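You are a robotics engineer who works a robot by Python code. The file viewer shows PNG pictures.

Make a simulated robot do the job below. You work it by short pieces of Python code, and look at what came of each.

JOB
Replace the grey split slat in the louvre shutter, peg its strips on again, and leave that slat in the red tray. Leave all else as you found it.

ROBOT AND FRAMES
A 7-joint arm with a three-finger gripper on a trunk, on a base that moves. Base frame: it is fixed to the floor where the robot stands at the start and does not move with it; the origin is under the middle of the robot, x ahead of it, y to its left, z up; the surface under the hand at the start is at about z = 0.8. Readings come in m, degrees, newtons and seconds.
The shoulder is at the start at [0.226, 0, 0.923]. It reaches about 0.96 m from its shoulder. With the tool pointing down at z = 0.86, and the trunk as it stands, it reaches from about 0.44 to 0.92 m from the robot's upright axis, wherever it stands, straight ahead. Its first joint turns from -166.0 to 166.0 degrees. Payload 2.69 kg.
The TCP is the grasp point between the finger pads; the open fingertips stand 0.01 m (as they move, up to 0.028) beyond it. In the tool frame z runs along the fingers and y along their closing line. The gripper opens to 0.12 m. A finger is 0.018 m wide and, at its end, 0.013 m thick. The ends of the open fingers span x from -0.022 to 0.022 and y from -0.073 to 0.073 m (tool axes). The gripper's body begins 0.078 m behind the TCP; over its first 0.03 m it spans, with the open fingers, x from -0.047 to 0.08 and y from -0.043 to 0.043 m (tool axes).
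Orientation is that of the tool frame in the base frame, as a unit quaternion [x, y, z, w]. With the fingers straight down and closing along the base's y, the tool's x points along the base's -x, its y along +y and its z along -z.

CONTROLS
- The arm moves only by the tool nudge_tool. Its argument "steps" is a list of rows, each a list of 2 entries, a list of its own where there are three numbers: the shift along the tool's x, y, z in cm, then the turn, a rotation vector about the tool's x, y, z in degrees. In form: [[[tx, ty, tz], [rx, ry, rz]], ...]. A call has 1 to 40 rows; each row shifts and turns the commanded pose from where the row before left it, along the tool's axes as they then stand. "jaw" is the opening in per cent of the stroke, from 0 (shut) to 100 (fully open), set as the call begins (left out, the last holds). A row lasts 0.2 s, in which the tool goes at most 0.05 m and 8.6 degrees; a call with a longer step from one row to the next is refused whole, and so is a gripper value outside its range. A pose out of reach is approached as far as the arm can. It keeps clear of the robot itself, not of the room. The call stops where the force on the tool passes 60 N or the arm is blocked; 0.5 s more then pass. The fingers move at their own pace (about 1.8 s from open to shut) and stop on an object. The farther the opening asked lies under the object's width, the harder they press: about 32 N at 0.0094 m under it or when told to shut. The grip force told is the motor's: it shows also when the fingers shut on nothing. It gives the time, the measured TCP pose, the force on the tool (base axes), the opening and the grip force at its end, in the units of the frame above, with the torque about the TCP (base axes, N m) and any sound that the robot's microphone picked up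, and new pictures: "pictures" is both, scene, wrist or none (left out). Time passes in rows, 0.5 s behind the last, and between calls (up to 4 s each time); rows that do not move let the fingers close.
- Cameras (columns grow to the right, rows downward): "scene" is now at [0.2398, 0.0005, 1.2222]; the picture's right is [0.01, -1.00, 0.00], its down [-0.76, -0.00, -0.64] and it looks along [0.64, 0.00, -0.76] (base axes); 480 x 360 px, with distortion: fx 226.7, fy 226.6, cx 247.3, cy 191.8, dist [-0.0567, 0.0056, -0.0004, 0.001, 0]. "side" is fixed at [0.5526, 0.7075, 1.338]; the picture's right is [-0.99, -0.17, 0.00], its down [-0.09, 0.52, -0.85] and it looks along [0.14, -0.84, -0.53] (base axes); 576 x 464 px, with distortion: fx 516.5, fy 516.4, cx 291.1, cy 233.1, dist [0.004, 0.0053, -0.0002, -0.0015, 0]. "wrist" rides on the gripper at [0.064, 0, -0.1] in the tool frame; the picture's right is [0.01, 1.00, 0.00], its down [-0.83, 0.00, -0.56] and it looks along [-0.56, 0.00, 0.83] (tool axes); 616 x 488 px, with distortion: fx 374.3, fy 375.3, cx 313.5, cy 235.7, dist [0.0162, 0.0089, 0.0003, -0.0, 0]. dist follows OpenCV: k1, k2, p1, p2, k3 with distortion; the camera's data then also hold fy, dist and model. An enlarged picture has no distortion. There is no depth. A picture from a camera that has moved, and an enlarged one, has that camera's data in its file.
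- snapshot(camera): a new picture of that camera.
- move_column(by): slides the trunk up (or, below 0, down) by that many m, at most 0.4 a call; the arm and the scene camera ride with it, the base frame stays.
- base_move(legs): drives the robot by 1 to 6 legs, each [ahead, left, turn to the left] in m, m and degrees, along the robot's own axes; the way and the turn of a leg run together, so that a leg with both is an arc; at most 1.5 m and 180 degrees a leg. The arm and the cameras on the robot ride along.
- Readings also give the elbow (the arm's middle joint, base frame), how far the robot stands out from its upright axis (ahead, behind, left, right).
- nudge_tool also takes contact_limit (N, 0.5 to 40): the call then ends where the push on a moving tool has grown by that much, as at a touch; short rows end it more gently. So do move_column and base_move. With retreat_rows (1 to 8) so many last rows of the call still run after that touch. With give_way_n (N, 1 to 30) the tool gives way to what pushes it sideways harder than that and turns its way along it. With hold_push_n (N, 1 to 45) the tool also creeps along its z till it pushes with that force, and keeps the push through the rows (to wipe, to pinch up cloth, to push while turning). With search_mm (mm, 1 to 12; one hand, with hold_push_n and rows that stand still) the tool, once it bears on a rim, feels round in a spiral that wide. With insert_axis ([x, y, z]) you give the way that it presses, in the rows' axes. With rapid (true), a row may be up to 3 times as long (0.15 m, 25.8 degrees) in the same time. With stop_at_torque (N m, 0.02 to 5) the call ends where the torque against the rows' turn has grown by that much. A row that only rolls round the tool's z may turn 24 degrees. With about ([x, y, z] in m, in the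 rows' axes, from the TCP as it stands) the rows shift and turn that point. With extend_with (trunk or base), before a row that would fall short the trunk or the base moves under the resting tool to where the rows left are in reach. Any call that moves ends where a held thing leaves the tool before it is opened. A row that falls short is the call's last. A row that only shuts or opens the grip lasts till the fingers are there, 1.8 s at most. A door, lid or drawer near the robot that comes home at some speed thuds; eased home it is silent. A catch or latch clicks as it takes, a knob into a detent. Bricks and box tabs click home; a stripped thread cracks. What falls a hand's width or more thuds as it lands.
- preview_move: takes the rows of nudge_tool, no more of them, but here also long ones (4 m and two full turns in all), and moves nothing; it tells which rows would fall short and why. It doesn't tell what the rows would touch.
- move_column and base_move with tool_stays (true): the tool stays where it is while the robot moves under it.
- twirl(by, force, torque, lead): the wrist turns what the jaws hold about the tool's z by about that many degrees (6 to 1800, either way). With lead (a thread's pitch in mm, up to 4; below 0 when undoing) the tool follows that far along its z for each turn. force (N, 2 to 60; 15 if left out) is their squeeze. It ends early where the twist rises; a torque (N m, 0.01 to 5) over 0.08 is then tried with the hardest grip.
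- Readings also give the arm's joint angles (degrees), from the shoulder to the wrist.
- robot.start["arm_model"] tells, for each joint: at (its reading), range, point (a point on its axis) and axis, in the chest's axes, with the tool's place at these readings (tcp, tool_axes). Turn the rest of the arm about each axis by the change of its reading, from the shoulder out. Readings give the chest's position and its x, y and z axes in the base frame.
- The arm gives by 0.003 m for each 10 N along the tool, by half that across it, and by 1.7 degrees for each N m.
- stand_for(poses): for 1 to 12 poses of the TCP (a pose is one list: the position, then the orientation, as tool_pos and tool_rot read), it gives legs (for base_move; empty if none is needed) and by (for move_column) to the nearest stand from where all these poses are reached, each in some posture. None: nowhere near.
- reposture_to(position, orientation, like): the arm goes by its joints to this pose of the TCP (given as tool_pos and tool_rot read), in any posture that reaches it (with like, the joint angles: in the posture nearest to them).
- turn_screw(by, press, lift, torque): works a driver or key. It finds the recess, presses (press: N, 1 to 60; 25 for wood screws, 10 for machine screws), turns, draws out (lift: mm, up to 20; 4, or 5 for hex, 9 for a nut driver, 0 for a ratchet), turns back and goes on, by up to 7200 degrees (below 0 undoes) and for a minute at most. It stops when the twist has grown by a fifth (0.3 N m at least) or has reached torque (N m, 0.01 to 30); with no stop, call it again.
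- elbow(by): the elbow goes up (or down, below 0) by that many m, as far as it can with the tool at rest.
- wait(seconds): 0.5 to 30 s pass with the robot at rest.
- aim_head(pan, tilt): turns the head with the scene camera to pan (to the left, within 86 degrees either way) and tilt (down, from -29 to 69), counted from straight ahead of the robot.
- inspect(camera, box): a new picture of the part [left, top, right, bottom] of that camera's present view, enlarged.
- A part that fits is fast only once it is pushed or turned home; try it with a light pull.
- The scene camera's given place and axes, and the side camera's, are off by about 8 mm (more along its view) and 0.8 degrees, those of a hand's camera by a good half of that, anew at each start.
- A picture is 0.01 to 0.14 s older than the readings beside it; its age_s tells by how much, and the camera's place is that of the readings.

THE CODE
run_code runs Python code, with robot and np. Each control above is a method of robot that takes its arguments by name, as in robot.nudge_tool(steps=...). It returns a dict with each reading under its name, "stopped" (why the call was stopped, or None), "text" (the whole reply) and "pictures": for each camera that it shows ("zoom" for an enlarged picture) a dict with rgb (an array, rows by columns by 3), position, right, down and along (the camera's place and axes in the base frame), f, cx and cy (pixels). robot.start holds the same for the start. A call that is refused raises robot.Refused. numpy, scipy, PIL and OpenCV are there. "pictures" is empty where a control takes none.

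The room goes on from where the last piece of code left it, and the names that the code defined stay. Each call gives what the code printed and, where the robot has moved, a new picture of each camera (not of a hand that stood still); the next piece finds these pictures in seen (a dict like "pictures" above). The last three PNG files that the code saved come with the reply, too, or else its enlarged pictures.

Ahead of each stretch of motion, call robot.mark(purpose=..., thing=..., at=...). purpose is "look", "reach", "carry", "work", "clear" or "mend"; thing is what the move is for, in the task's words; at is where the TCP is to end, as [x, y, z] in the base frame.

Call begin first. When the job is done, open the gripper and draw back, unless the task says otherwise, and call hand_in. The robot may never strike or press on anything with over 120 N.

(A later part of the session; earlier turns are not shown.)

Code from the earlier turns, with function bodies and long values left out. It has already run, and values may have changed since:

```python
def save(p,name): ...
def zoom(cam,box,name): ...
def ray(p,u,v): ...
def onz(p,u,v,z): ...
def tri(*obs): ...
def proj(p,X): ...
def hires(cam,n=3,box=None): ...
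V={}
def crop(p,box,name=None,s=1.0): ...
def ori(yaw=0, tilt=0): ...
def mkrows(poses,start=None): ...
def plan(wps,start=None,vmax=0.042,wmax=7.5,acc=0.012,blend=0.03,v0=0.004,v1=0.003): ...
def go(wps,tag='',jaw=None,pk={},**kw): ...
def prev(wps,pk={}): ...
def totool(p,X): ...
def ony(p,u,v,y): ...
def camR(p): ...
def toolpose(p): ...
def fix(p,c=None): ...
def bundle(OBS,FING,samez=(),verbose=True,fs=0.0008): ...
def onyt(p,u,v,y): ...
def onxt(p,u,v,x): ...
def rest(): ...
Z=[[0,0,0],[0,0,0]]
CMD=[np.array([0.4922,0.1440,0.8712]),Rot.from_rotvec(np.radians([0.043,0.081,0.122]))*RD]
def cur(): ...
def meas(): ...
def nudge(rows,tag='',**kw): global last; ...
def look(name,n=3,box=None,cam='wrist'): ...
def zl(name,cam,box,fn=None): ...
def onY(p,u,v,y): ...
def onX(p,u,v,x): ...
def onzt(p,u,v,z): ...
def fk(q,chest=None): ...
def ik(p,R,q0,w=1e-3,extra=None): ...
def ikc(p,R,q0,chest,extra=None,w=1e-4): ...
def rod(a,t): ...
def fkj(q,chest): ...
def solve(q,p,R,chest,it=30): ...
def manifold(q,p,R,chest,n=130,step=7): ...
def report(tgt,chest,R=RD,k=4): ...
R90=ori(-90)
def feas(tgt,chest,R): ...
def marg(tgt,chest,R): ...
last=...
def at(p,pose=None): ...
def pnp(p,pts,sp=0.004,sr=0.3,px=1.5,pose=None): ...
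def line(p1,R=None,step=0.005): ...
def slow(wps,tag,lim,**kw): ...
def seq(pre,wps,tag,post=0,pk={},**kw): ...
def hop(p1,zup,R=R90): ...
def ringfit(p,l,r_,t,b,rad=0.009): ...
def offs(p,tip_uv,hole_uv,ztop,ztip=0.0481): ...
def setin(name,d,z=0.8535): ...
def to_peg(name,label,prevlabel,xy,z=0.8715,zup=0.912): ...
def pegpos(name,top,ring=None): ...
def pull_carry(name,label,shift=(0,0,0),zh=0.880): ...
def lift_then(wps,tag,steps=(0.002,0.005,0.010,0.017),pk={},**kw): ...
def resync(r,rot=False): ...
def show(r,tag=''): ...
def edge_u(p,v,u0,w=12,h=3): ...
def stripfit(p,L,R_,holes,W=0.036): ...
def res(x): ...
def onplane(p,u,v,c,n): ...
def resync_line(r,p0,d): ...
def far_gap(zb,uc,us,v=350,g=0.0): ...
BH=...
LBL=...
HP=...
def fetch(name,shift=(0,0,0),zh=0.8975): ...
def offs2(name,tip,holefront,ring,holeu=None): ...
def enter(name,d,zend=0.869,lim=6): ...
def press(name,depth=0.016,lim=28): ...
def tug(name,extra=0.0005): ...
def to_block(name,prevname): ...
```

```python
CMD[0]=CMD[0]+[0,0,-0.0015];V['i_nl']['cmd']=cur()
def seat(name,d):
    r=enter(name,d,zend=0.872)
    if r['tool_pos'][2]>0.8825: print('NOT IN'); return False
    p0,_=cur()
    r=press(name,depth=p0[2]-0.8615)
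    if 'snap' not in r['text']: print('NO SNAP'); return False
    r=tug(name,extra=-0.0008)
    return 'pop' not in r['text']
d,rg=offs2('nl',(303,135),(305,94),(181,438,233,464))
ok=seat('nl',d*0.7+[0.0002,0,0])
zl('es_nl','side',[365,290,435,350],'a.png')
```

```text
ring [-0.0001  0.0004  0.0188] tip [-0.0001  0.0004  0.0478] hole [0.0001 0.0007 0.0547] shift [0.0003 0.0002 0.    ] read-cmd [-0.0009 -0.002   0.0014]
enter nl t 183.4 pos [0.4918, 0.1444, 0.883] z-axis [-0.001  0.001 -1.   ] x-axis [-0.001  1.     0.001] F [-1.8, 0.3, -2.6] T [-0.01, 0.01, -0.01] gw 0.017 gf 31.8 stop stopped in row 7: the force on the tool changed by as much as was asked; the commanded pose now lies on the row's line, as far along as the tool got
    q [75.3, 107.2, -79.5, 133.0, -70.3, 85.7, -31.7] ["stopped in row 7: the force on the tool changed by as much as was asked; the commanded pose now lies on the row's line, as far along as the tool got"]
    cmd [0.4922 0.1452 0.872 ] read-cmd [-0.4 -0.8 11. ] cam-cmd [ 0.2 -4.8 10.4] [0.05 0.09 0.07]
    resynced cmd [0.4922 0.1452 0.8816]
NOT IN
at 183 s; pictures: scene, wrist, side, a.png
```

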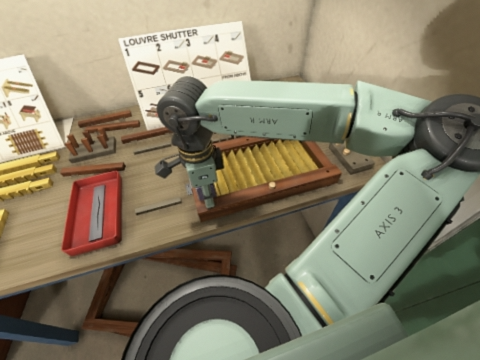

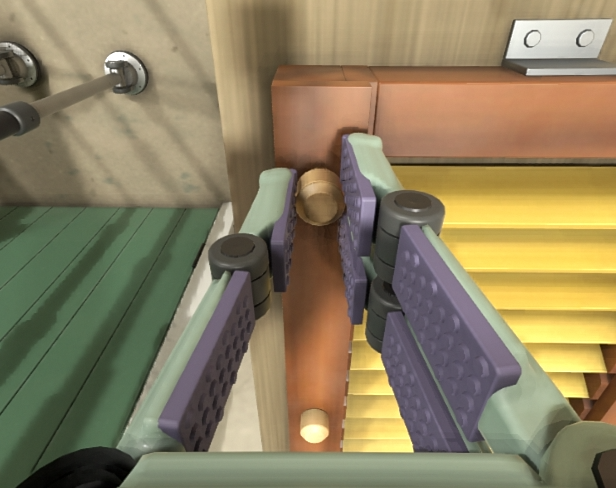

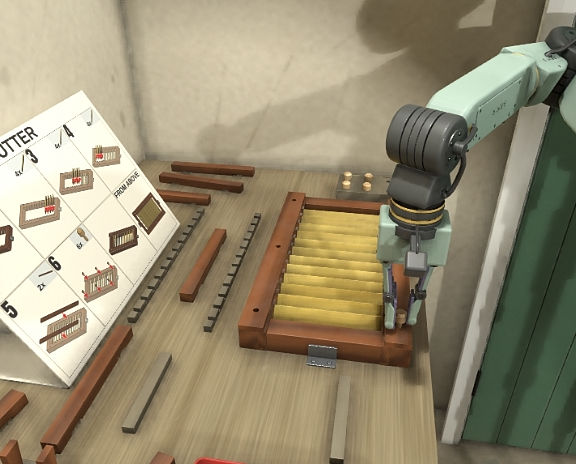

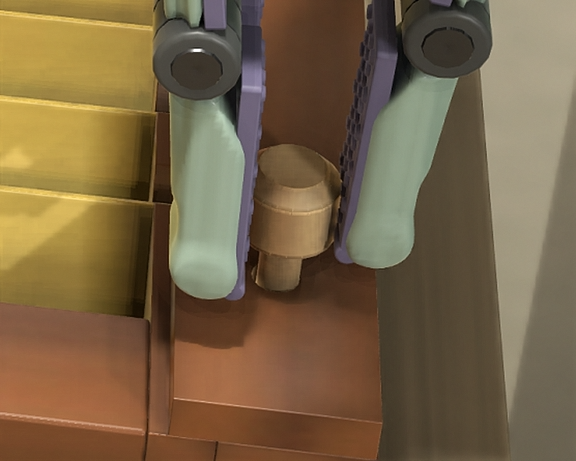

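```python
zl('s34','side',[360,305,430,370],'a.png')
zl('w34','wrist',[260,50,400,230],'b.png')
```

```text
at 183 s; pictures: a.png, b.png
```

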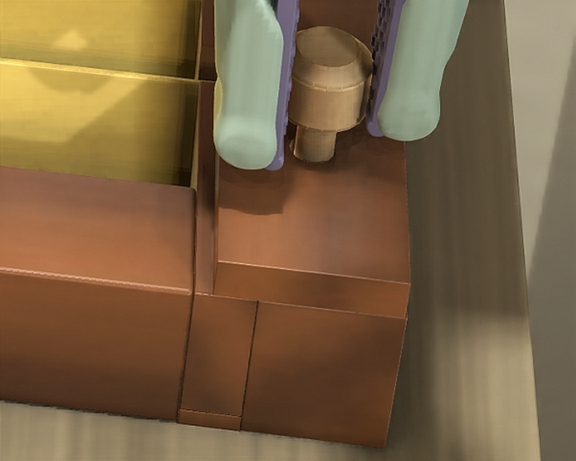

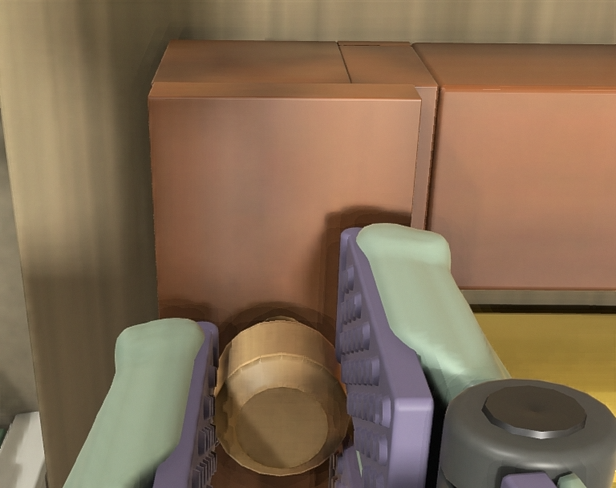

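```python
p0,_=cur()
r=press('nl',depth=p0[2]-0.8615)
if 'snap' in r['text']: r=tug('nl',extra=-0.0008)
zl('es_nl','side',[360,295,430,360],'a.png')
```

```text
press nl t 185.9 pos [0.4913, 0.1426, 0.8725] z-axis [ 0.  0. -1.] x-axis [-0.001  1.     0.   ] F [-4.3, -1.0, 20.3] T [-0.04, 0.14, -0.01] gw 0.017 gf 32.3 stop None
    q [74.9, 106.5, -81.6, 133.4, -72.2, 84.7, -31.4] ['heard: snap']
    cmd [0.4922 0.1452 0.8615] read-cmd [-0.9 -2.6 11. ] cam-cmd [-0.8 -5.2  7.5] [ 0.04 -0.11  0.15]
tug nl t 187.2 pos [0.4914, 0.1426, 0.8725] z-axis [-0.003 -0.    -1.   ] x-axis [-0.001  1.     0.   ] F [-3.3, 1.1, -6.4] T [0.0, 0.04, -0.01] gw 0.017 gf 31.6 stop None
    q [75.0, 106.6, -81.3, 133.4, -71.9, 84.8, -31.4] ['mean force: [-3.02, 1.14, -6.47]']
    cmd [0.4922 0.1452 0.8717] read-cmd [-0.8 -2.6  0.8] cam-cmd [-0.1 -5.2 -1. ] [-0.06  0.09 -0.02]
   z moved 0.0
at 187 s; pictures: scene, wrist, side, a.png
```

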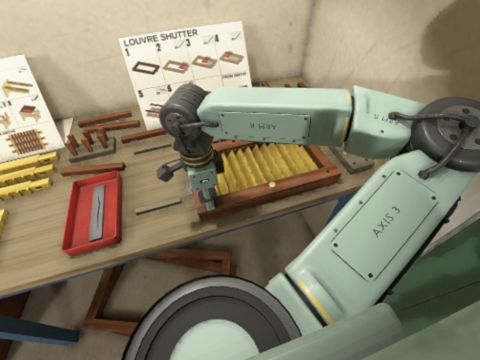

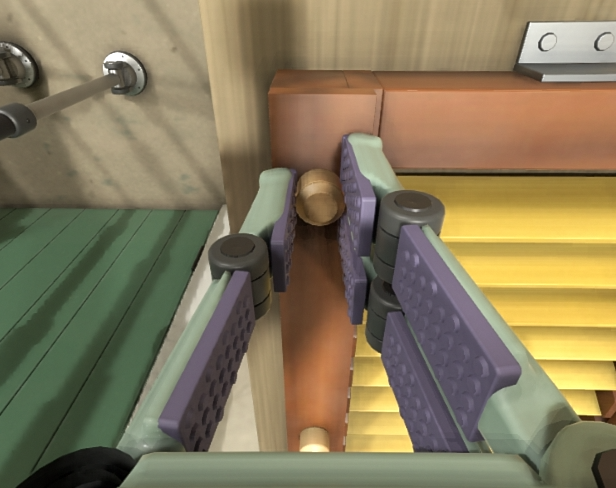

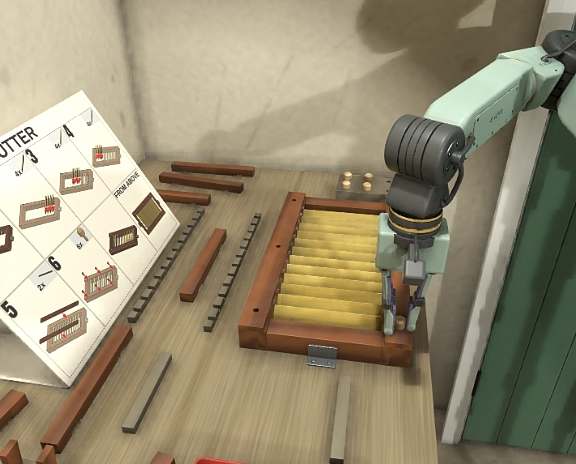

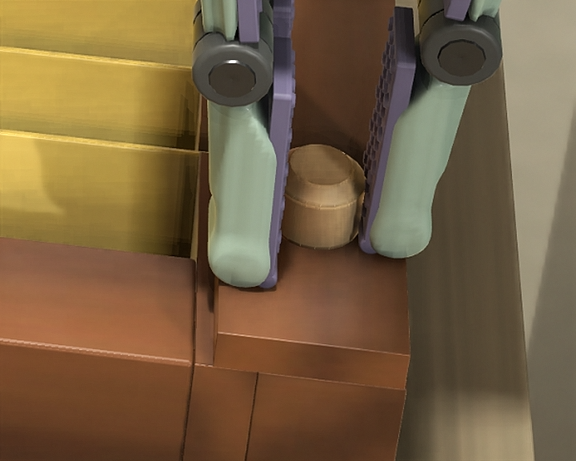

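```python
def to_block(name,prevname):
    p0,R0=cur()
    robot.mark(purpose='clear',thing=LBL[prevname]+', left in the strip',at=[p0[0],p0[1],0.905])
    r=nudge([Z],'open',jaw=26)
    e=np.array(r['tool_pos'])-np.array([0.0002,-0.0013,0.0014]);CMD[0]=np.r_[(CMD[0][:2]+e[:2])/2,e[2]];p0,R0=cur()
    robot.mark(purpose='reach',thing=LBL[name]+' in the block',at=[*BH[name],0.853])
    r=go([([p0[0],p0[1],0.912],R90,0.02),([*BH[name],0.908],R90,0.025),([*BH[name],0.8532],R90)],'to block '+name,pk=dict(acc=0.009,v1=0.002))
    zl('b_'+name,'wrist',[260,130,380,250],'a.png')
to_block('nr','nl')
```

```text
open t 188.4 pos [0.4923, 0.1442, 0.8729] z-axis [ 0.  0. -1.] x-axis [-0.001  1.     0.   ] F [0.2, 0.4, 0.4] T [-0.02, -0.02, 0.02] gw 0.0305 gf 0.1 stop None
    q [75.0, 106.6, -81.3, 133.5, -72.0, 84.8, -31.3] ['mean force: [-0.42, -0.21, 0.35]']
    cmd [0.4922 0.1452 0.8717] read-cmd [ 0.1 -1.   1.2] cam-cmd [ 0.3 -5.5  0.5] [-0.07 -0.16  0.01]
to block nr t 192.5 pos [0.5533, -0.3492, 0.8551] z-axis [ 0.  0. -1.] x-axis [-0.001  1.     0.   ] F [0.1, -0.5, 0.1] T [-0.01, 0.0, -0.02] gw 0.0305 gf 0.0 stop None
    q [82.1, 95.8, -87.9, 58.7, -86.1, 94.7, -113.4] 
    cmd [ 0.5535 -0.3474  0.8532] read-cmd [-0.2 -1.8  1.9] cam-cmd [ 1.7 -1.8  0.5] [-0.04 -0.07  0.  ]
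at 193 s; pictures: scene, wrist, side, a.png
```

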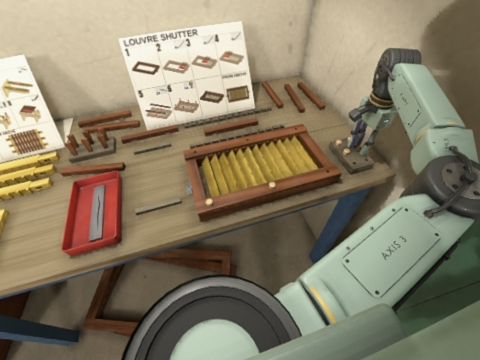

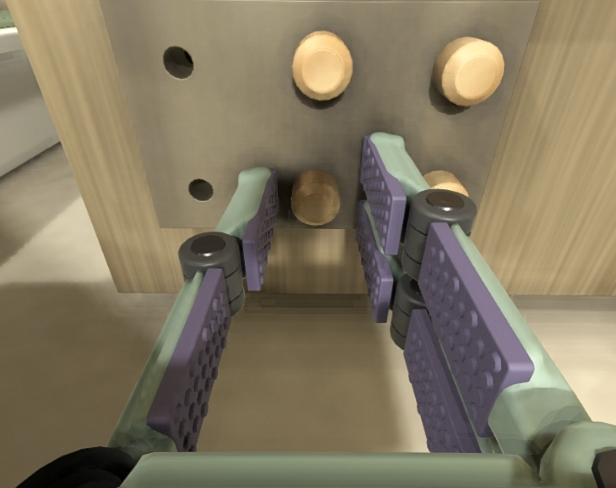

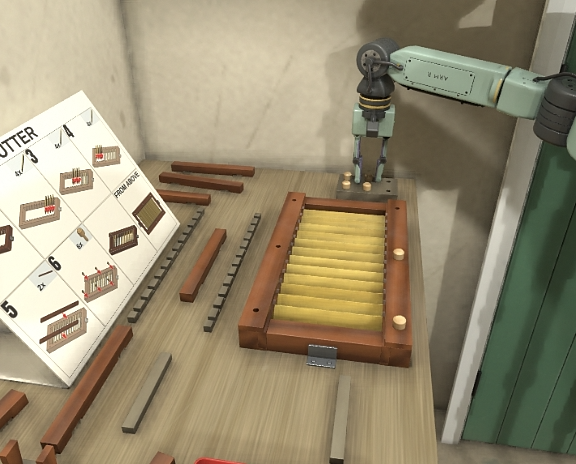

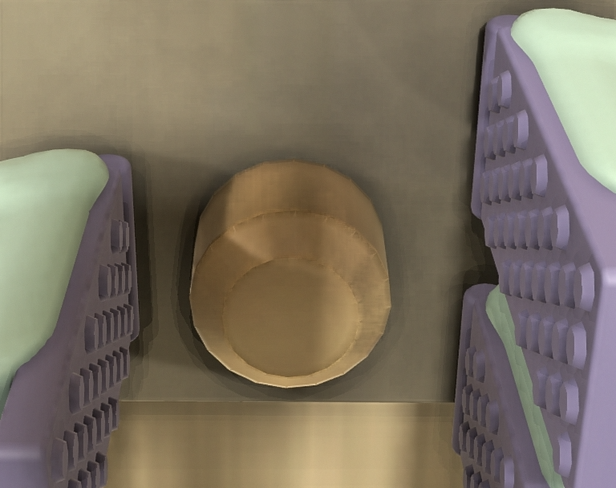

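```python
rg,_=ringfit(V['b_nr'],190,391,209,388);print(rg)
HP['nr']=(0.4918,-0.1960)
fetch('nr',(rg[1]-0.0003,np.clip(rg[0],-0.001,0.001),0))
zl('is_nr','side',[370,175,430,225],'b.png')
```

```text
[-0.0014 -0.0012  0.0205]
grip t 193.4 pos [0.5523, -0.3482, 0.8553] z-axis [ 0.  0. -1.] x-axis [-0.001  1.     0.   ] F [-0.3, 0.2, 0.5] T [0.03, -0.02, 0.0] gw 0.0168 gf 31.0 stop None
    q [82.1, 95.7, -88.0, 58.6, -86.1, 94.7, -113.6] ['mean force: [-0.16, -0.02, 0.19]']
    cmd [ 0.552  -0.3484  0.8532] read-cmd [0.3 0.2 2.1] cam-cmd [ 1.3 -2.5  0.4] [-0.04 -0.17  0.  ]
carry nr t 196.6 pos [0.4936, -0.1962, 0.9] z-axis [ 0.  0. -1.] x-axis [-0.003  1.     0.   ] F [0.1, 0.2, -0.3] T [0.03, 0.0, -0.01] gw 0.0168 gf 31.6 stop None
    q [98.8, 99.7, -81.4, 100.3, -78.9, 96.5, -87.4] 
    cmd [ 0.4918 -0.196   0.8975] read-cmd [ 1.8 -0.2  2.5] cam-cmd [ 1.8 -4.   0.9] [-0.08 -0.22 -0.08]
at 197 s; pictures: scene, wrist, side, a.png, b.png
```

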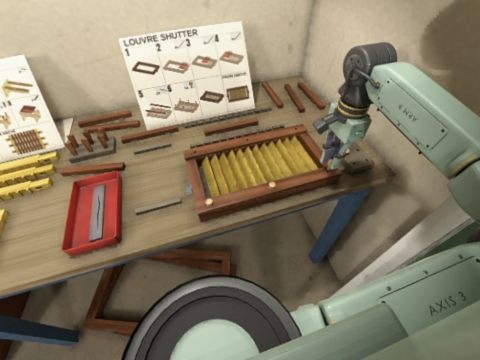

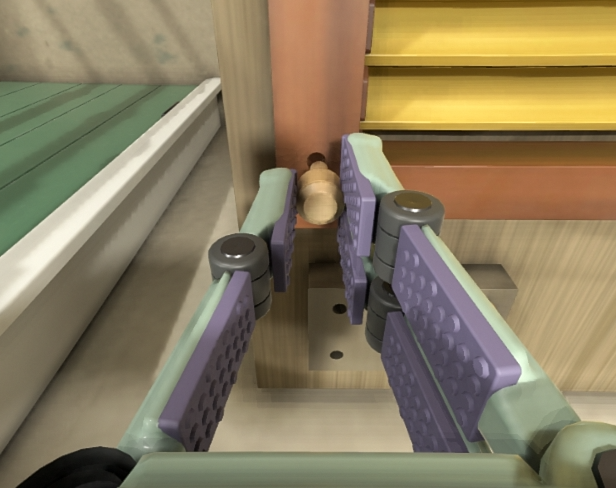

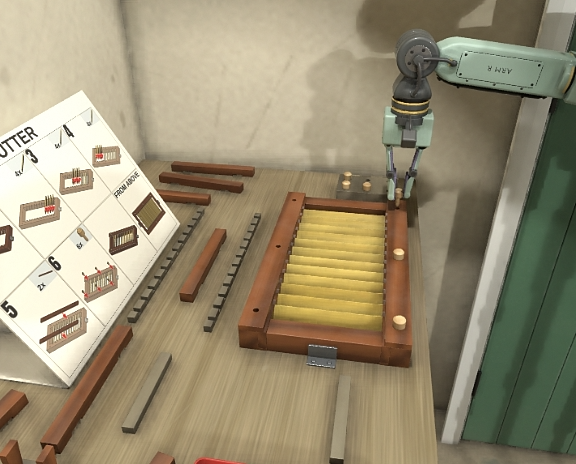

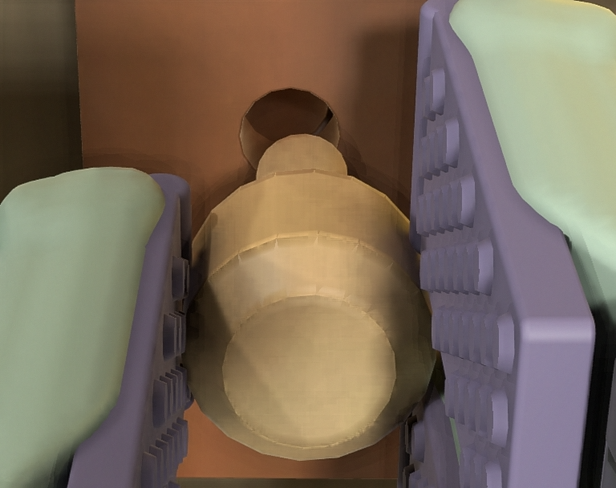

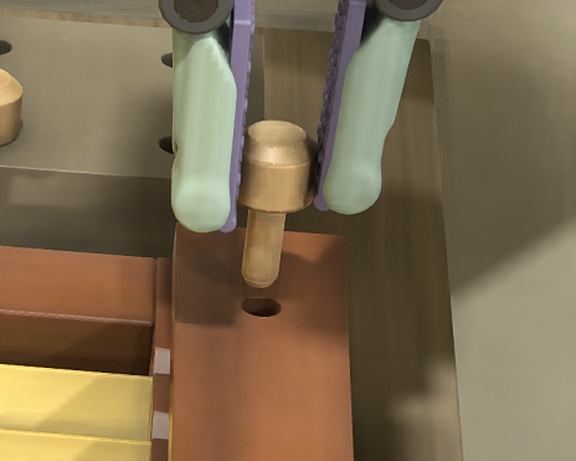

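```python
def seat(name,d):
    r=enter(name,d,zend=0.872,lim=9)
    if r['tool_pos'][2]>0.8842: print('NOT IN'); return False
    p0,_=cur()
    r=press(name,depth=p0[2]-0.862)
    if 'snap' not in r['text']: print('NO SNAP'); return False
    r=tug(name,extra=-0.0011)
    return 'pop' not in r['text']
d,rg=offs2('nr',(303,134),(290,88),(186,437,231,461))
ok=seat('nr',d*0.7+[-0.0003,0,0]);print(ok)
zl('es_nr','side',[370,175,430,225],'a.png')
```

```text
ring [-0.001   0.0006  0.0207] tip [-0.0008  0.0005  0.0497] hole [-0.0002 -0.0005  0.0568] shift [-0.001   0.0007 -0.    ] read-cmd [ 0.0018 -0.0002  0.0025]
enter nr t 199.2 pos [0.4912, -0.1965, 0.8785] z-axis [ 0.  0. -1.] x-axis [-0.003  1.     0.   ] F [-1.4, -0.2, 1.6] T [0.02, -0.01, 0.01] gw 0.0168 gf 32.0 stop stopped in row 9: the force on the tool changed by as much as was asked; the commanded pose now lies on the row's line, as far along as the tool got
    q [99.2, 98.2, -83.1, 101.5, -80.6, 94.9, -87.1] ["stopped in row 9: the force on the tool changed by as much as was asked; the commanded pose now lies on the row's line, as far along as the tool got"]
    cmd [ 0.4908 -0.1955  0.872 ] read-cmd [ 0.4 -1.   6.5] cam-cmd [ 0.9 -2.4  4.5] [ 0.01 -0.06  0.01]
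    resynced cmd [ 0.4908 -0.1955  0.8771]
press nr t 201.1 pos [0.4918, -0.1959, 0.8724] z-axis [ 0.004 -0.004 -1.   ] x-axis [-0.003  1.    -0.004] F [0.5, 1.0, 20.1] T [-0.04, 0.02, 0.09] gw 0.0168 gf 32.1 stop None
    q [99.3, 97.7, -83.7, 101.9, -81.4, 94.2, -87.1] ['heard: snap']
    cmd [ 0.4908 -0.1955  0.862 ] read-cmd [ 1.  -0.4 10.4] cam-cmd [ 0.  -3.4  9.2] [-0.24 -0.37  0.07]
tug nr t 202.3 pos [0.4919, -0.1961, 0.8721] z-axis [ 0.  0. -1.] x-axis [-0.004  1.     0.   ] F [1.4, 1.7, 0.8] T [0.02, -0.07, 0.03] gw 0.0168 gf 31.8 stop None
    q [99.4, 97.7, -83.7, 101.8, -81.1, 94.4, -87.2] ['mean force: [2.09, 2.85, 0.18]']
    cmd [ 0.4908 -0.1955  0.8713] read-cmd [ 1.1 -0.6  0.8] cam-cmd [ 1.  -2.9  0.4] [-0.01 -0.29  0.14]
   z moved -0.00029999999999996696
True
at 202 s; pictures: scene, wrist, side, a.png
```

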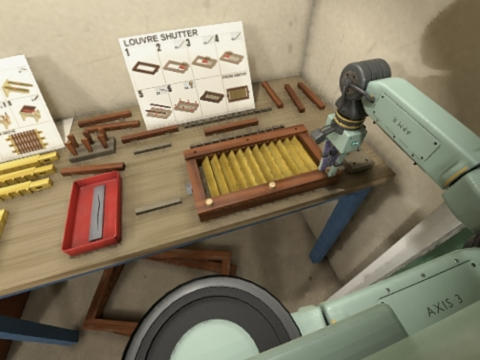

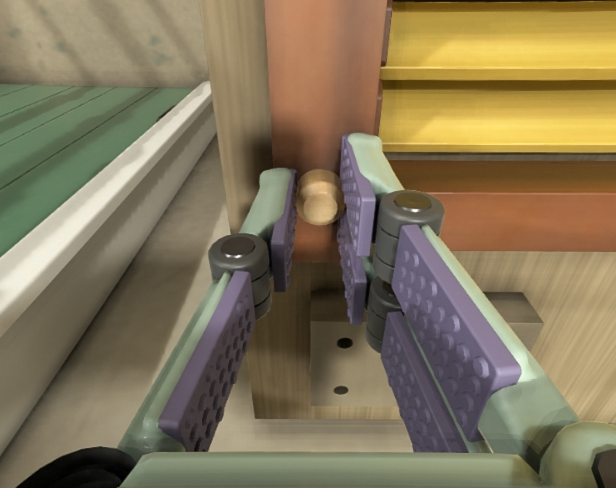

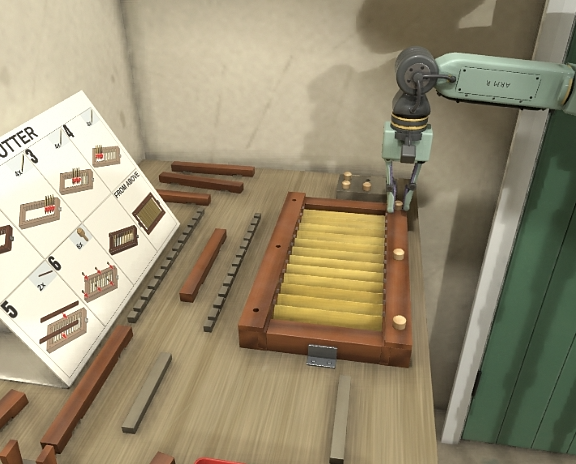

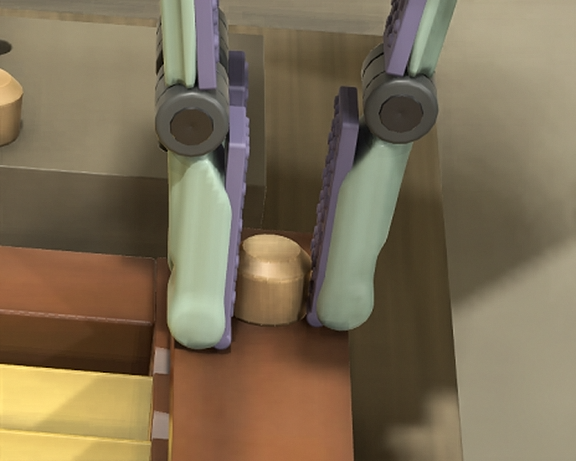

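```python
p0,R0=cur();z0=last['tool_pos'][2]
r=nudge(mkrows(line(p0+[0,0,0.002],step=0.001))+[Z]*2,'tug more')
if r['force'][2]<-2 and 'pop' not in r['text'] and r['tool_pos'][2]-z0<0.0012: to_block('fm','nr')
```

```text
tug more t 203.4 pos [0.492, -0.1961, 0.8722] z-axis [-0.001  0.001 -1.   ] x-axis [0.    1.    0.001] F [0.8, 1.5, -7.6] T [0.05, -0.04, 0.0] gw 0.0168 gf 32.0 stop None
    q [99.3, 97.8, -83.7, 101.8, -81.0, 94.5, -87.1] ['mean force: [0.65, 0.65, -7.22]']
    cmd [ 0.4908 -0.1955  0.8733] read-cmd [ 1.2 -0.6 -1.1] cam-cmd [ 2.3 -3.9 -1.9] [ 0.09 -0.1  -0.02]
open t 204.6 pos [0.492, -0.1961, 0.8723] z-axis [ 0.  0. -1.] x-axis [0. 1. 0.] F [0.0, 0.5, -0.5] T [0.02, 0.02, -0.01] gw 0.0313 gf 0.1 stop None
    q [99.3, 97.8, -83.7, 101.7, -81.1, 94.5, -87.1] ['mean force: [-0.19, 0.25, -0.68]']
    cmd [ 0.4908 -0.1955  0.8733] read-cmd [ 1.2 -0.6 -1. ] cam-cmd [ 2.3 -3.9 -1.7] [ 0.02 -0.12 -0.03]
to block fm t 207.0 pos [0.5541, -0.3034, 0.8569] z-axis [-0.001 -0.001 -1.   ] x-axis [-0.     1.    -0.001] F [0.0, -0.1, 0.1] T [0.03, 0.0, 0.0] gw 0.0313 gf 0.1 stop None
    q [85.5, 96.3, -87.7, 70.3, -84.8, 94.3, -105.1] 
    cmd [ 0.5537 -0.3025  0.8532] read-cmd [ 0.4 -0.9  3.7] cam-cmd [ 0.8 -5.1  3.3] [ 0.03 -0.15 -0.05]
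at 207 s; pictures: scene, wrist, side, a.png
```

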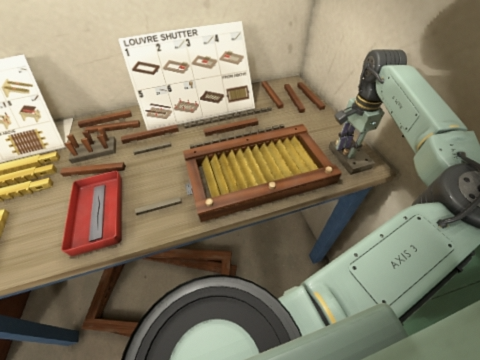

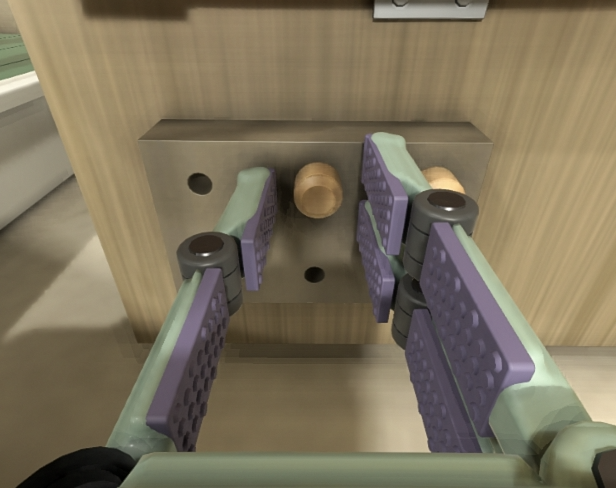

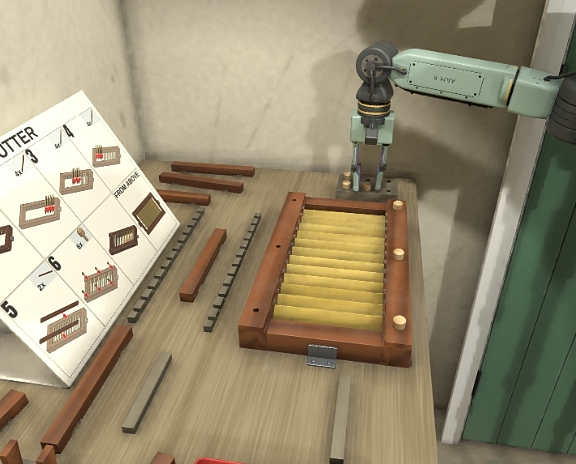

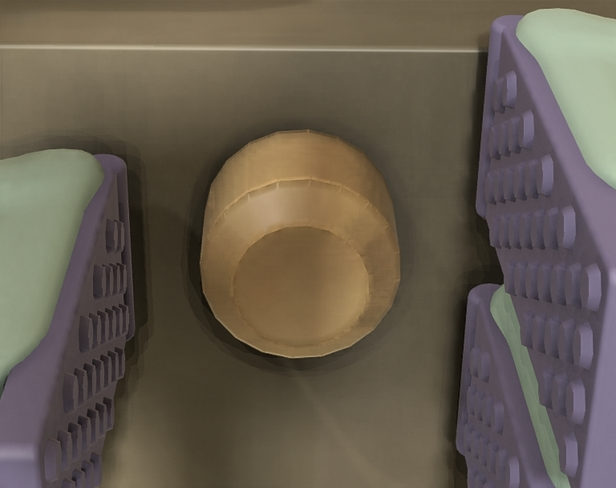

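```python
rg,_=ringfit(V['b_fm'],200,400,179,358);print(rg)
CMD[0]=CMD[0]+[0,0,0.0012]
HP['fm']=(0.6950,-0.0256)
fetch('fm',(-0.0004,0,-0.0024))
zl('is_fm','side',[245,215,315,275],'b.png')
```

```text
[ 0.0004 -0.0003  0.023 ]
grip t 207.9 pos [0.5553, -0.3042, 0.8539] z-axis [-0.001 -0.001 -1.   ] x-axis [-0.     1.    -0.001] F [-0.7, 0.3, 0.4] T [0.01, -0.02, 0.0] gw 0.0171 gf 29.5 stop None
    q [85.7, 96.1, -87.8, 70.7, -84.9, 94.1, -105.0] ['mean force: [-0.3, -0.17, -0.03]']
    cmd [ 0.5533 -0.3025  0.852 ] read-cmd [ 2.  -1.7  1.9] cam-cmd [ 0.2 -4.2  2.6] [ 0.1  -0.12  0.01]
carry fm t 211.6 pos [0.6941, -0.027, 0.9015] z-axis [-0.001 -0.001 -1.   ] x-axis [-0.     1.    -0.001] F [0.6, -1.1, 0.3] T [-0.02, 0.02, -0.02] gw 0.0171 gf 32.2 stop None
    q [62.6, 101.9, -86.2, 82.5, -78.7, 95.2, -69.5] 
    cmd [ 0.695  -0.0256  0.8975] read-cmd [-0.9 -1.4  4. ] cam-cmd [-0.5 -3.9  4.1] [ 0.   -0.1  -0.07]
at 212 s; pictures: scene, wrist, side, a.png, b.png
```

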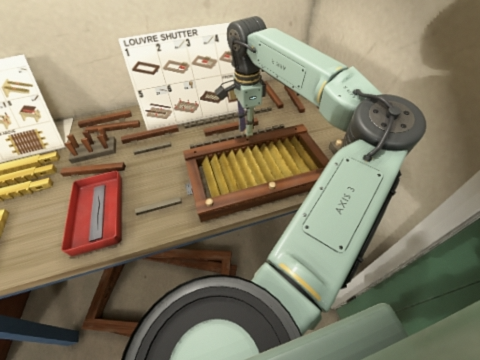

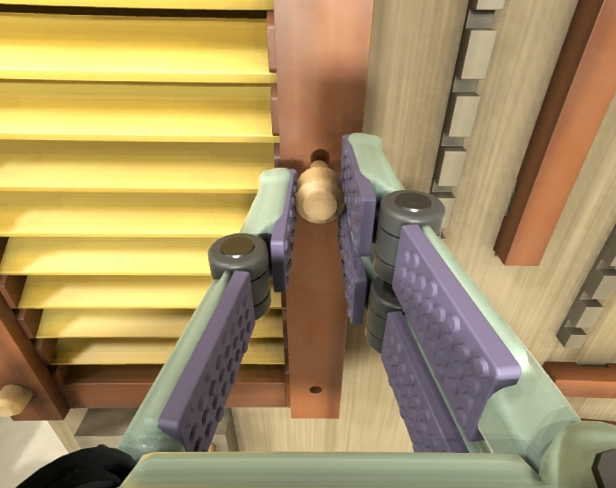

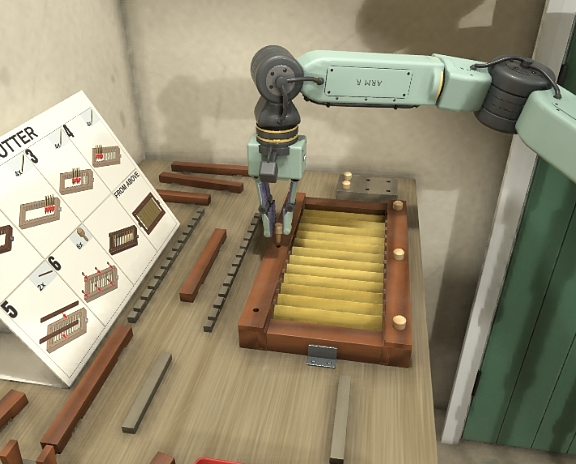

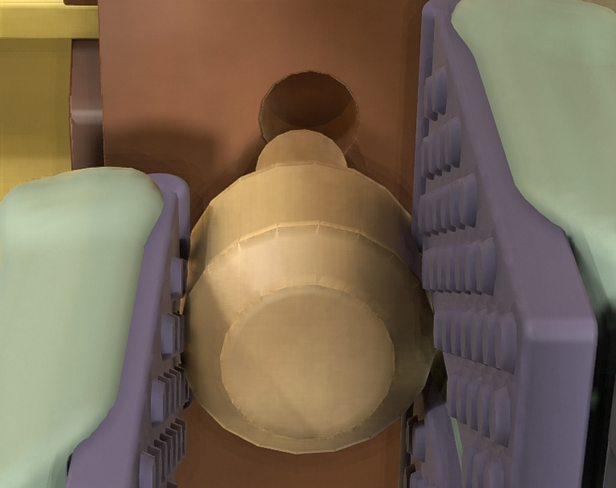

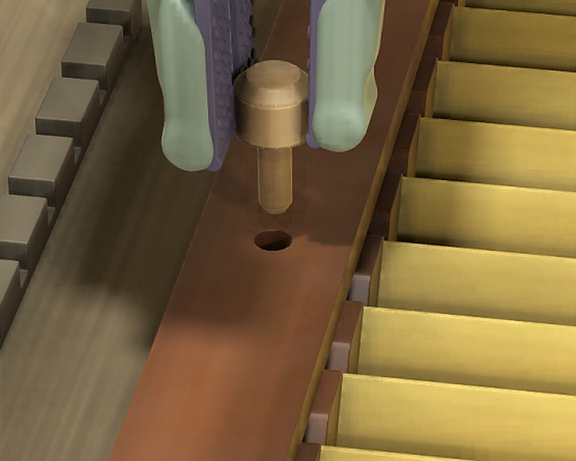

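```python
def tug(name,extra=0):
    p0,R0=cur();zr=last['tool_pos'][2];zt=p0[2]+(last['force'][2]+5.8)/2550
    robot.mark(purpose='work',thing=LBL[name]+': try it with a light pull',at=[p0[0],p0[1],zr])
    poses=plan([([p0[0],p0[1],zt],R0)],vmax=0.005,acc=0.003,v0=0.004,v1=0.001)
    r=nudge(mkrows(poses)+[Z]*2,'tug '+name)
    print('   z moved',r['tool_pos'][2]-zr);return r
CMD[0]=CMD[0]+[0,0,0.0012];V['i_fm']['cmd']=cur()
d,rg=offs2('fm',(302,130),(309,71),(181,435,222,453))
ok=seat('fm',d*0.7);print(ok)
zl('es_fm','side',[245,215,315,275],'a.png')
```

```text
ring [-0.      0.0003  0.0202] tip [-0.0003  0.0004  0.0492] hole [0.0008 0.0011 0.0581] shift [ 0.0007  0.0011 -0.    ] read-cmd [-0.0009 -0.0014  0.0028]
enter fm t 214.3 pos [0.695, -0.0263, 0.8785] z-axis [ 0.  0. -1.] x-axis [0. 1. 0.] F [0.1, -0.7, 3.0] T [0.0, -0.03, -0.02] gw 0.0171 gf 31.7 stop stopped in row 9: the force on the tool changed by as much as was asked; the commanded pose now lies on the row's line, as far along as the tool got
    q [62.8, 100.2, -87.7, 83.5, -80.1, 93.3, -69.1] ["stopped in row 9: the force on the tool changed by as much as was asked; the commanded pose now lies on the row's line, as far along as the tool got"]
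    cmd [ 0.6955 -0.0248  0.872 ] read-cmd [-0.5 -1.5  6.5] cam-cmd [ 0.1 -4.1  4.6] [ 0.03 -0.16 -0.03]
    resynced cmd [ 0.6955 -0.0248  0.8771]
press fm t 216.2 pos [0.6957, -0.0258, 0.8711] z-axis [ 0.004 -0.001 -1.   ] x-axis [-0.003  1.    -0.001] F [0.9, -1.8, 17.1] T [-0.05, 0.09, 0.02] gw 0.0166 gf 31.7 stop None
    q [62.8, 99.6, -88.2, 83.9, -80.8, 92.6, -68.9] ['heard: snap']
    cmd [ 0.6955 -0.0248  0.862 ] read-cmd [ 0.2 -1.   9.1] cam-cmd [ 0.2 -3.7  8.1] [-0.08 -0.33  0.04]
tug fm t 217.3 pos [0.6959, -0.0258, 0.8711] z-axis [ 0.  0. -1.] x-axis [-0.003  1.     0.   ] F [1.0, -1.1, 0.3] T [-0.03, -0.04, -0.01] gw 0.0166 gf 32.4 stop None
    q [62.8, 99.7, -88.2, 83.8, -80.5, 92.8, -68.9] ['mean force: [0.55, -0.44, 0.52]']
    cmd [ 0.6955 -0.0248  0.871 ] read-cmd [ 0.4 -1.   0.1] cam-cmd [ 0.3 -4.  -1.2] [ 0.04 -0.14 -0.11]
   z moved 0.0
True
at 217 s; pictures: scene, wrist, side, a.png
```

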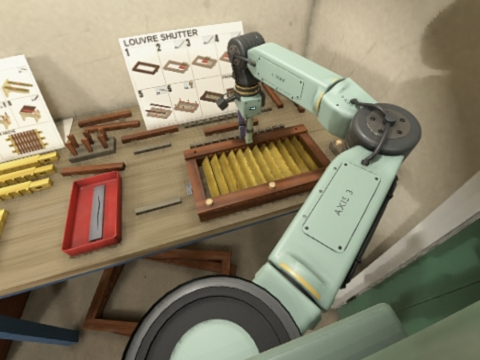

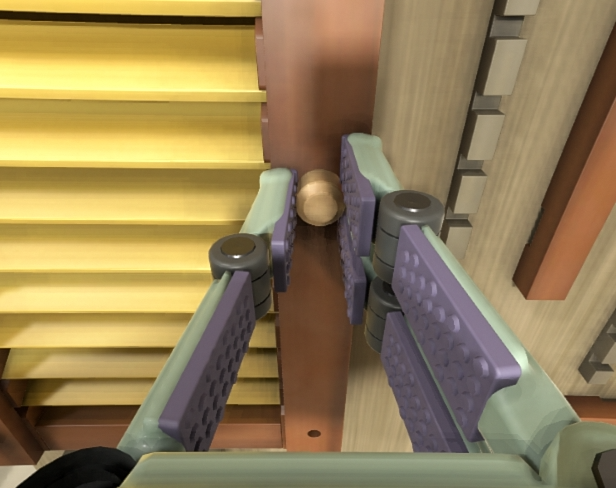

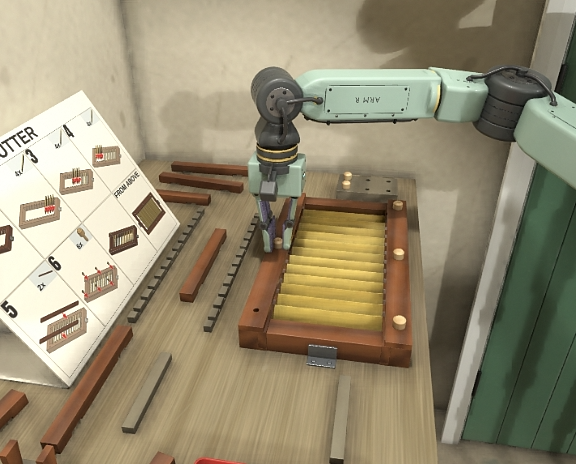

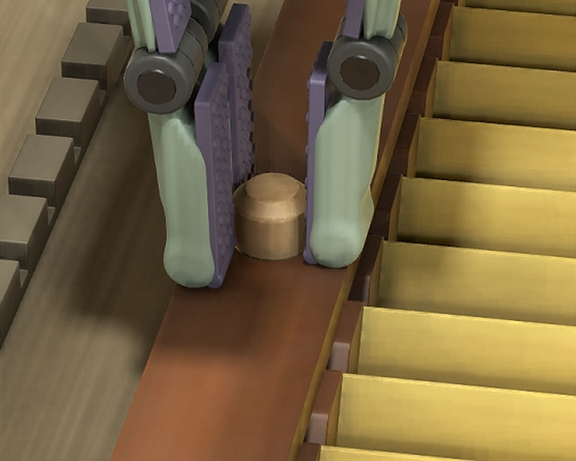

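```python
p0,R0=cur();z0=last['tool_pos'][2]
r=nudge(mkrows(line(p0+[0,0,0.002],step=0.001))+[Z]*2,'tug more')
def to_block(name,prevname,z=0.8522):
    p0,R0=cur()
    robot.mark(purpose='clear',thing=LBL[prevname]+', left in the strip',at=[p0[0],p0[1],0.905])
    r=nudge([Z],'open',jaw=26)
    e=np.array(r['tool_pos'])-np.array([0.0002,-0.0013,0.0003]);CMD[0]=np.r_[(CMD[0][:2]+e[:2])/2,e[2]];p0,R0=cur()
    robot.mark(purpose='reach',thing=LBL[name]+' in the block',at=[*BH[name],0.853])
    r=go([([p0[0],p0[1],0.912],R90,0.02),([*BH[name],0.908],R90,0.025),([*BH[name],z],R90)],'to block '+name,pk=dict(acc=0.009,v1=0.002))
    zl('b_'+name,'wrist',[260,130,380,250],'a.png')
if r['force'][2]<-2 and 'pop' not in r['text'] and r['tool_pos'][2]-z0<0.0015: to_block('fl','fm',0.8528)
```

```text
tug more t 218.4 pos [0.6958, -0.0259, 0.8711] z-axis [ 0.001 -0.001 -1.   ] x-axis [-0.003  1.    -0.001] F [3.2, -1.0, -2.0] T [0.0, -0.06, -0.03] gw 0.0166 gf 31.8 stop None
    q [62.9, 99.7, -88.1, 84.0, -80.6, 92.7, -68.9] ['mean force: [2.82, -1.04, -2.46]']
    cmd [ 0.6955 -0.0248  0.873 ] read-cmd [ 0.3 -1.1 -1.9] cam-cmd [ 0.2 -4.  -3.2] [ 0.05 -0.21 -0.12]
at 218 s; pictures: scene, wrist, side
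```

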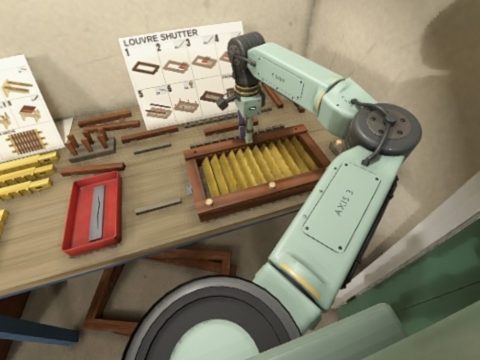

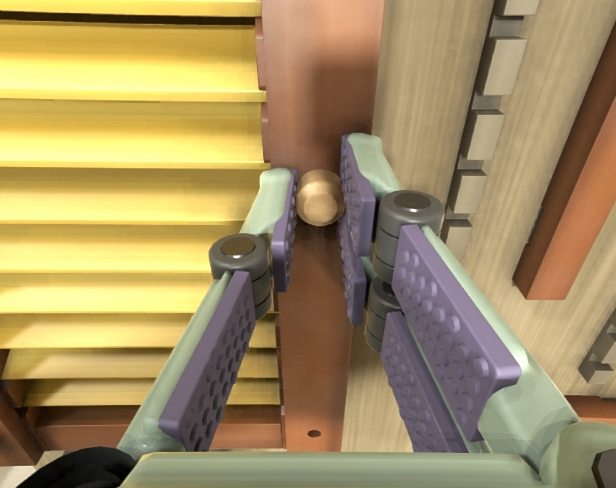

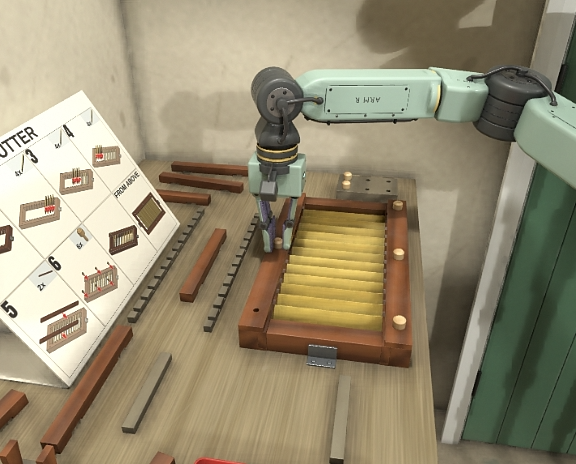

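```python
to_block('fl','fm',0.8528)
```

```text
open t 219.2 pos [0.6956, -0.0256, 0.8736] z-axis [ 0.001 -0.001 -1.   ] x-axis [-0.003  1.    -0.001] F [-0.2, 0.0, -0.4] T [0.0, 0.04, -0.01] gw 0.0317 gf 0.0 stop None
    q [62.9, 99.8, -88.0, 83.9, -80.5, 92.8, -68.9] ['mean force: [1.11, -0.09, -0.52]']
    cmd [ 0.6955 -0.0248  0.873 ] read-cmd [ 0.1 -0.8  0.6] cam-cmd [-0.  -4.1 -1.6] [ 0.07 -0.15 -0.07]
to block fl t 222.3 pos [0.5975, -0.306, 0.8539] z-axis [ 0.001 -0.001 -1.   ] x-axis [-0.003  1.    -0.001] F [0.5, 0.1, 4.9] T [0.01, 0.12, -0.02] gw 0.0317 gf 0.0 stop None
    q [77.7, 96.6, -89.5, 60.6, -84.5, 93.5, -107.2] 
    cmd [ 0.5984 -0.3027  0.8528] read-cmd [-0.9 -3.3  1.1] cam-cmd [ 0.6 -5.4 -0.4] [-0.12 -0.18  0.07]
at 222 s; pictures: scene, wrist, side, a.png
```

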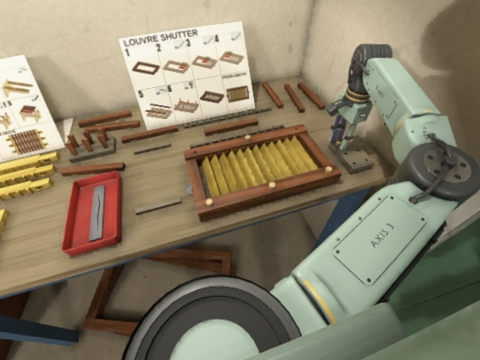

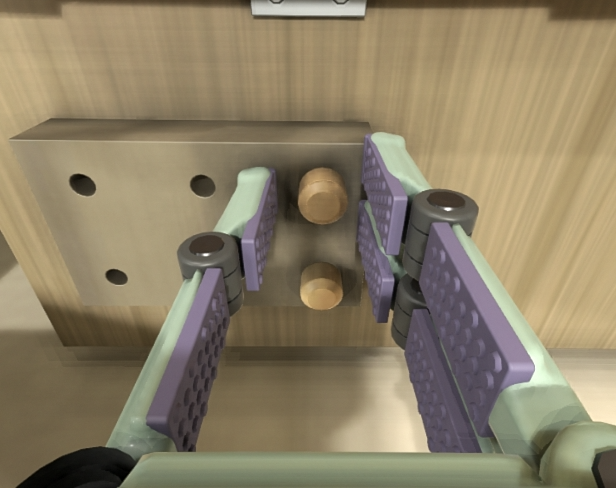

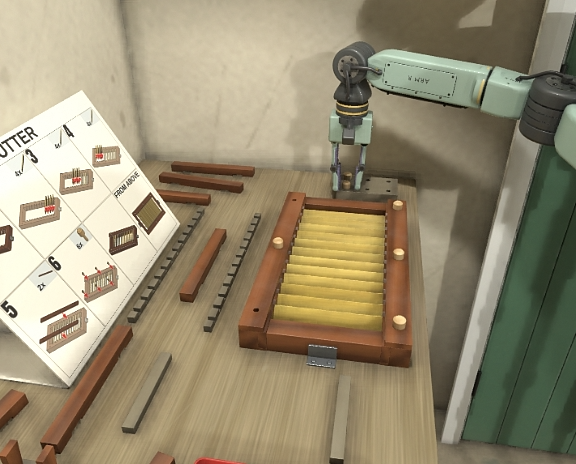

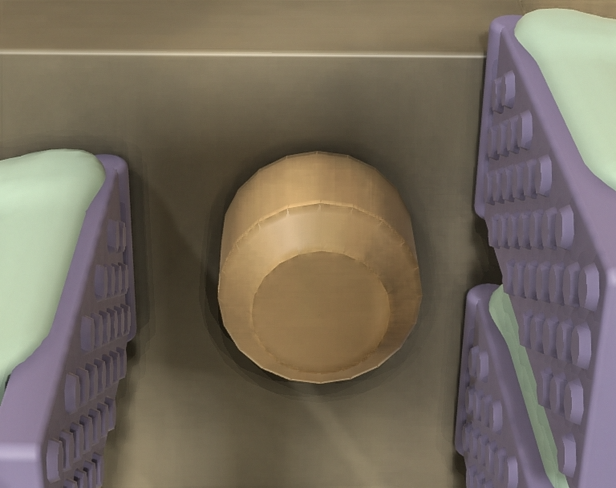

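```python
rg,_=ringfit(V['b_fl'],218,422,201,383);print(rg)
CMD[0]=CMD[0]+[-0.0004,-0.0008,-0.0012]
HP['fl']=(0.6953,0.1455)
fetch('fl',(0.0009,0,0.0025))
zl('is_fl','side',[225,275,295,340],'b.png')
```

```text
[0.0001 0.0013 0.0191]
grip t 223.2 pos [0.6008, -0.3047, 0.8548] z-axis [ 0.001 -0.001 -1.   ] x-axis [-0.003  1.    -0.001] F [0.0, -0.4, 0.9] T [0.03, 0.0, -0.01] gw 0.0174 gf 31.9 stop None
    q [77.5, 96.7, -89.5, 60.4, -84.5, 93.6, -107.2] ['mean force: [-0.07, -0.29, -0.17]']
    cmd [ 0.5989 -0.3035  0.8541] read-cmd [ 1.9 -1.2  0.7] cam-cmd [ 0.1 -3.5 -1.4] [-0.07 -0.19  0.02]
carry fl t 227.9 pos [0.6951, 0.145, 0.9002] z-axis [ 0.001 -0.001 -1.   ] x-axis [-0.003  1.    -0.001] F [0.9, -0.2, 0.1] T [0.01, -0.01, -0.04] gw 0.0174 gf 32.2 stop None
    q [50.1, 104.4, -87.3, 91.6, -75.7, 92.2, -48.2] 
    cmd [0.6953 0.1455 0.8975] read-cmd [-0.2 -0.5  2.7] cam-cmd [-0.1 -1.9  0.5] [-0.06 -0.2  -0.09]
at 228 s; pictures: scene, wrist, side, a.png, b.png
```

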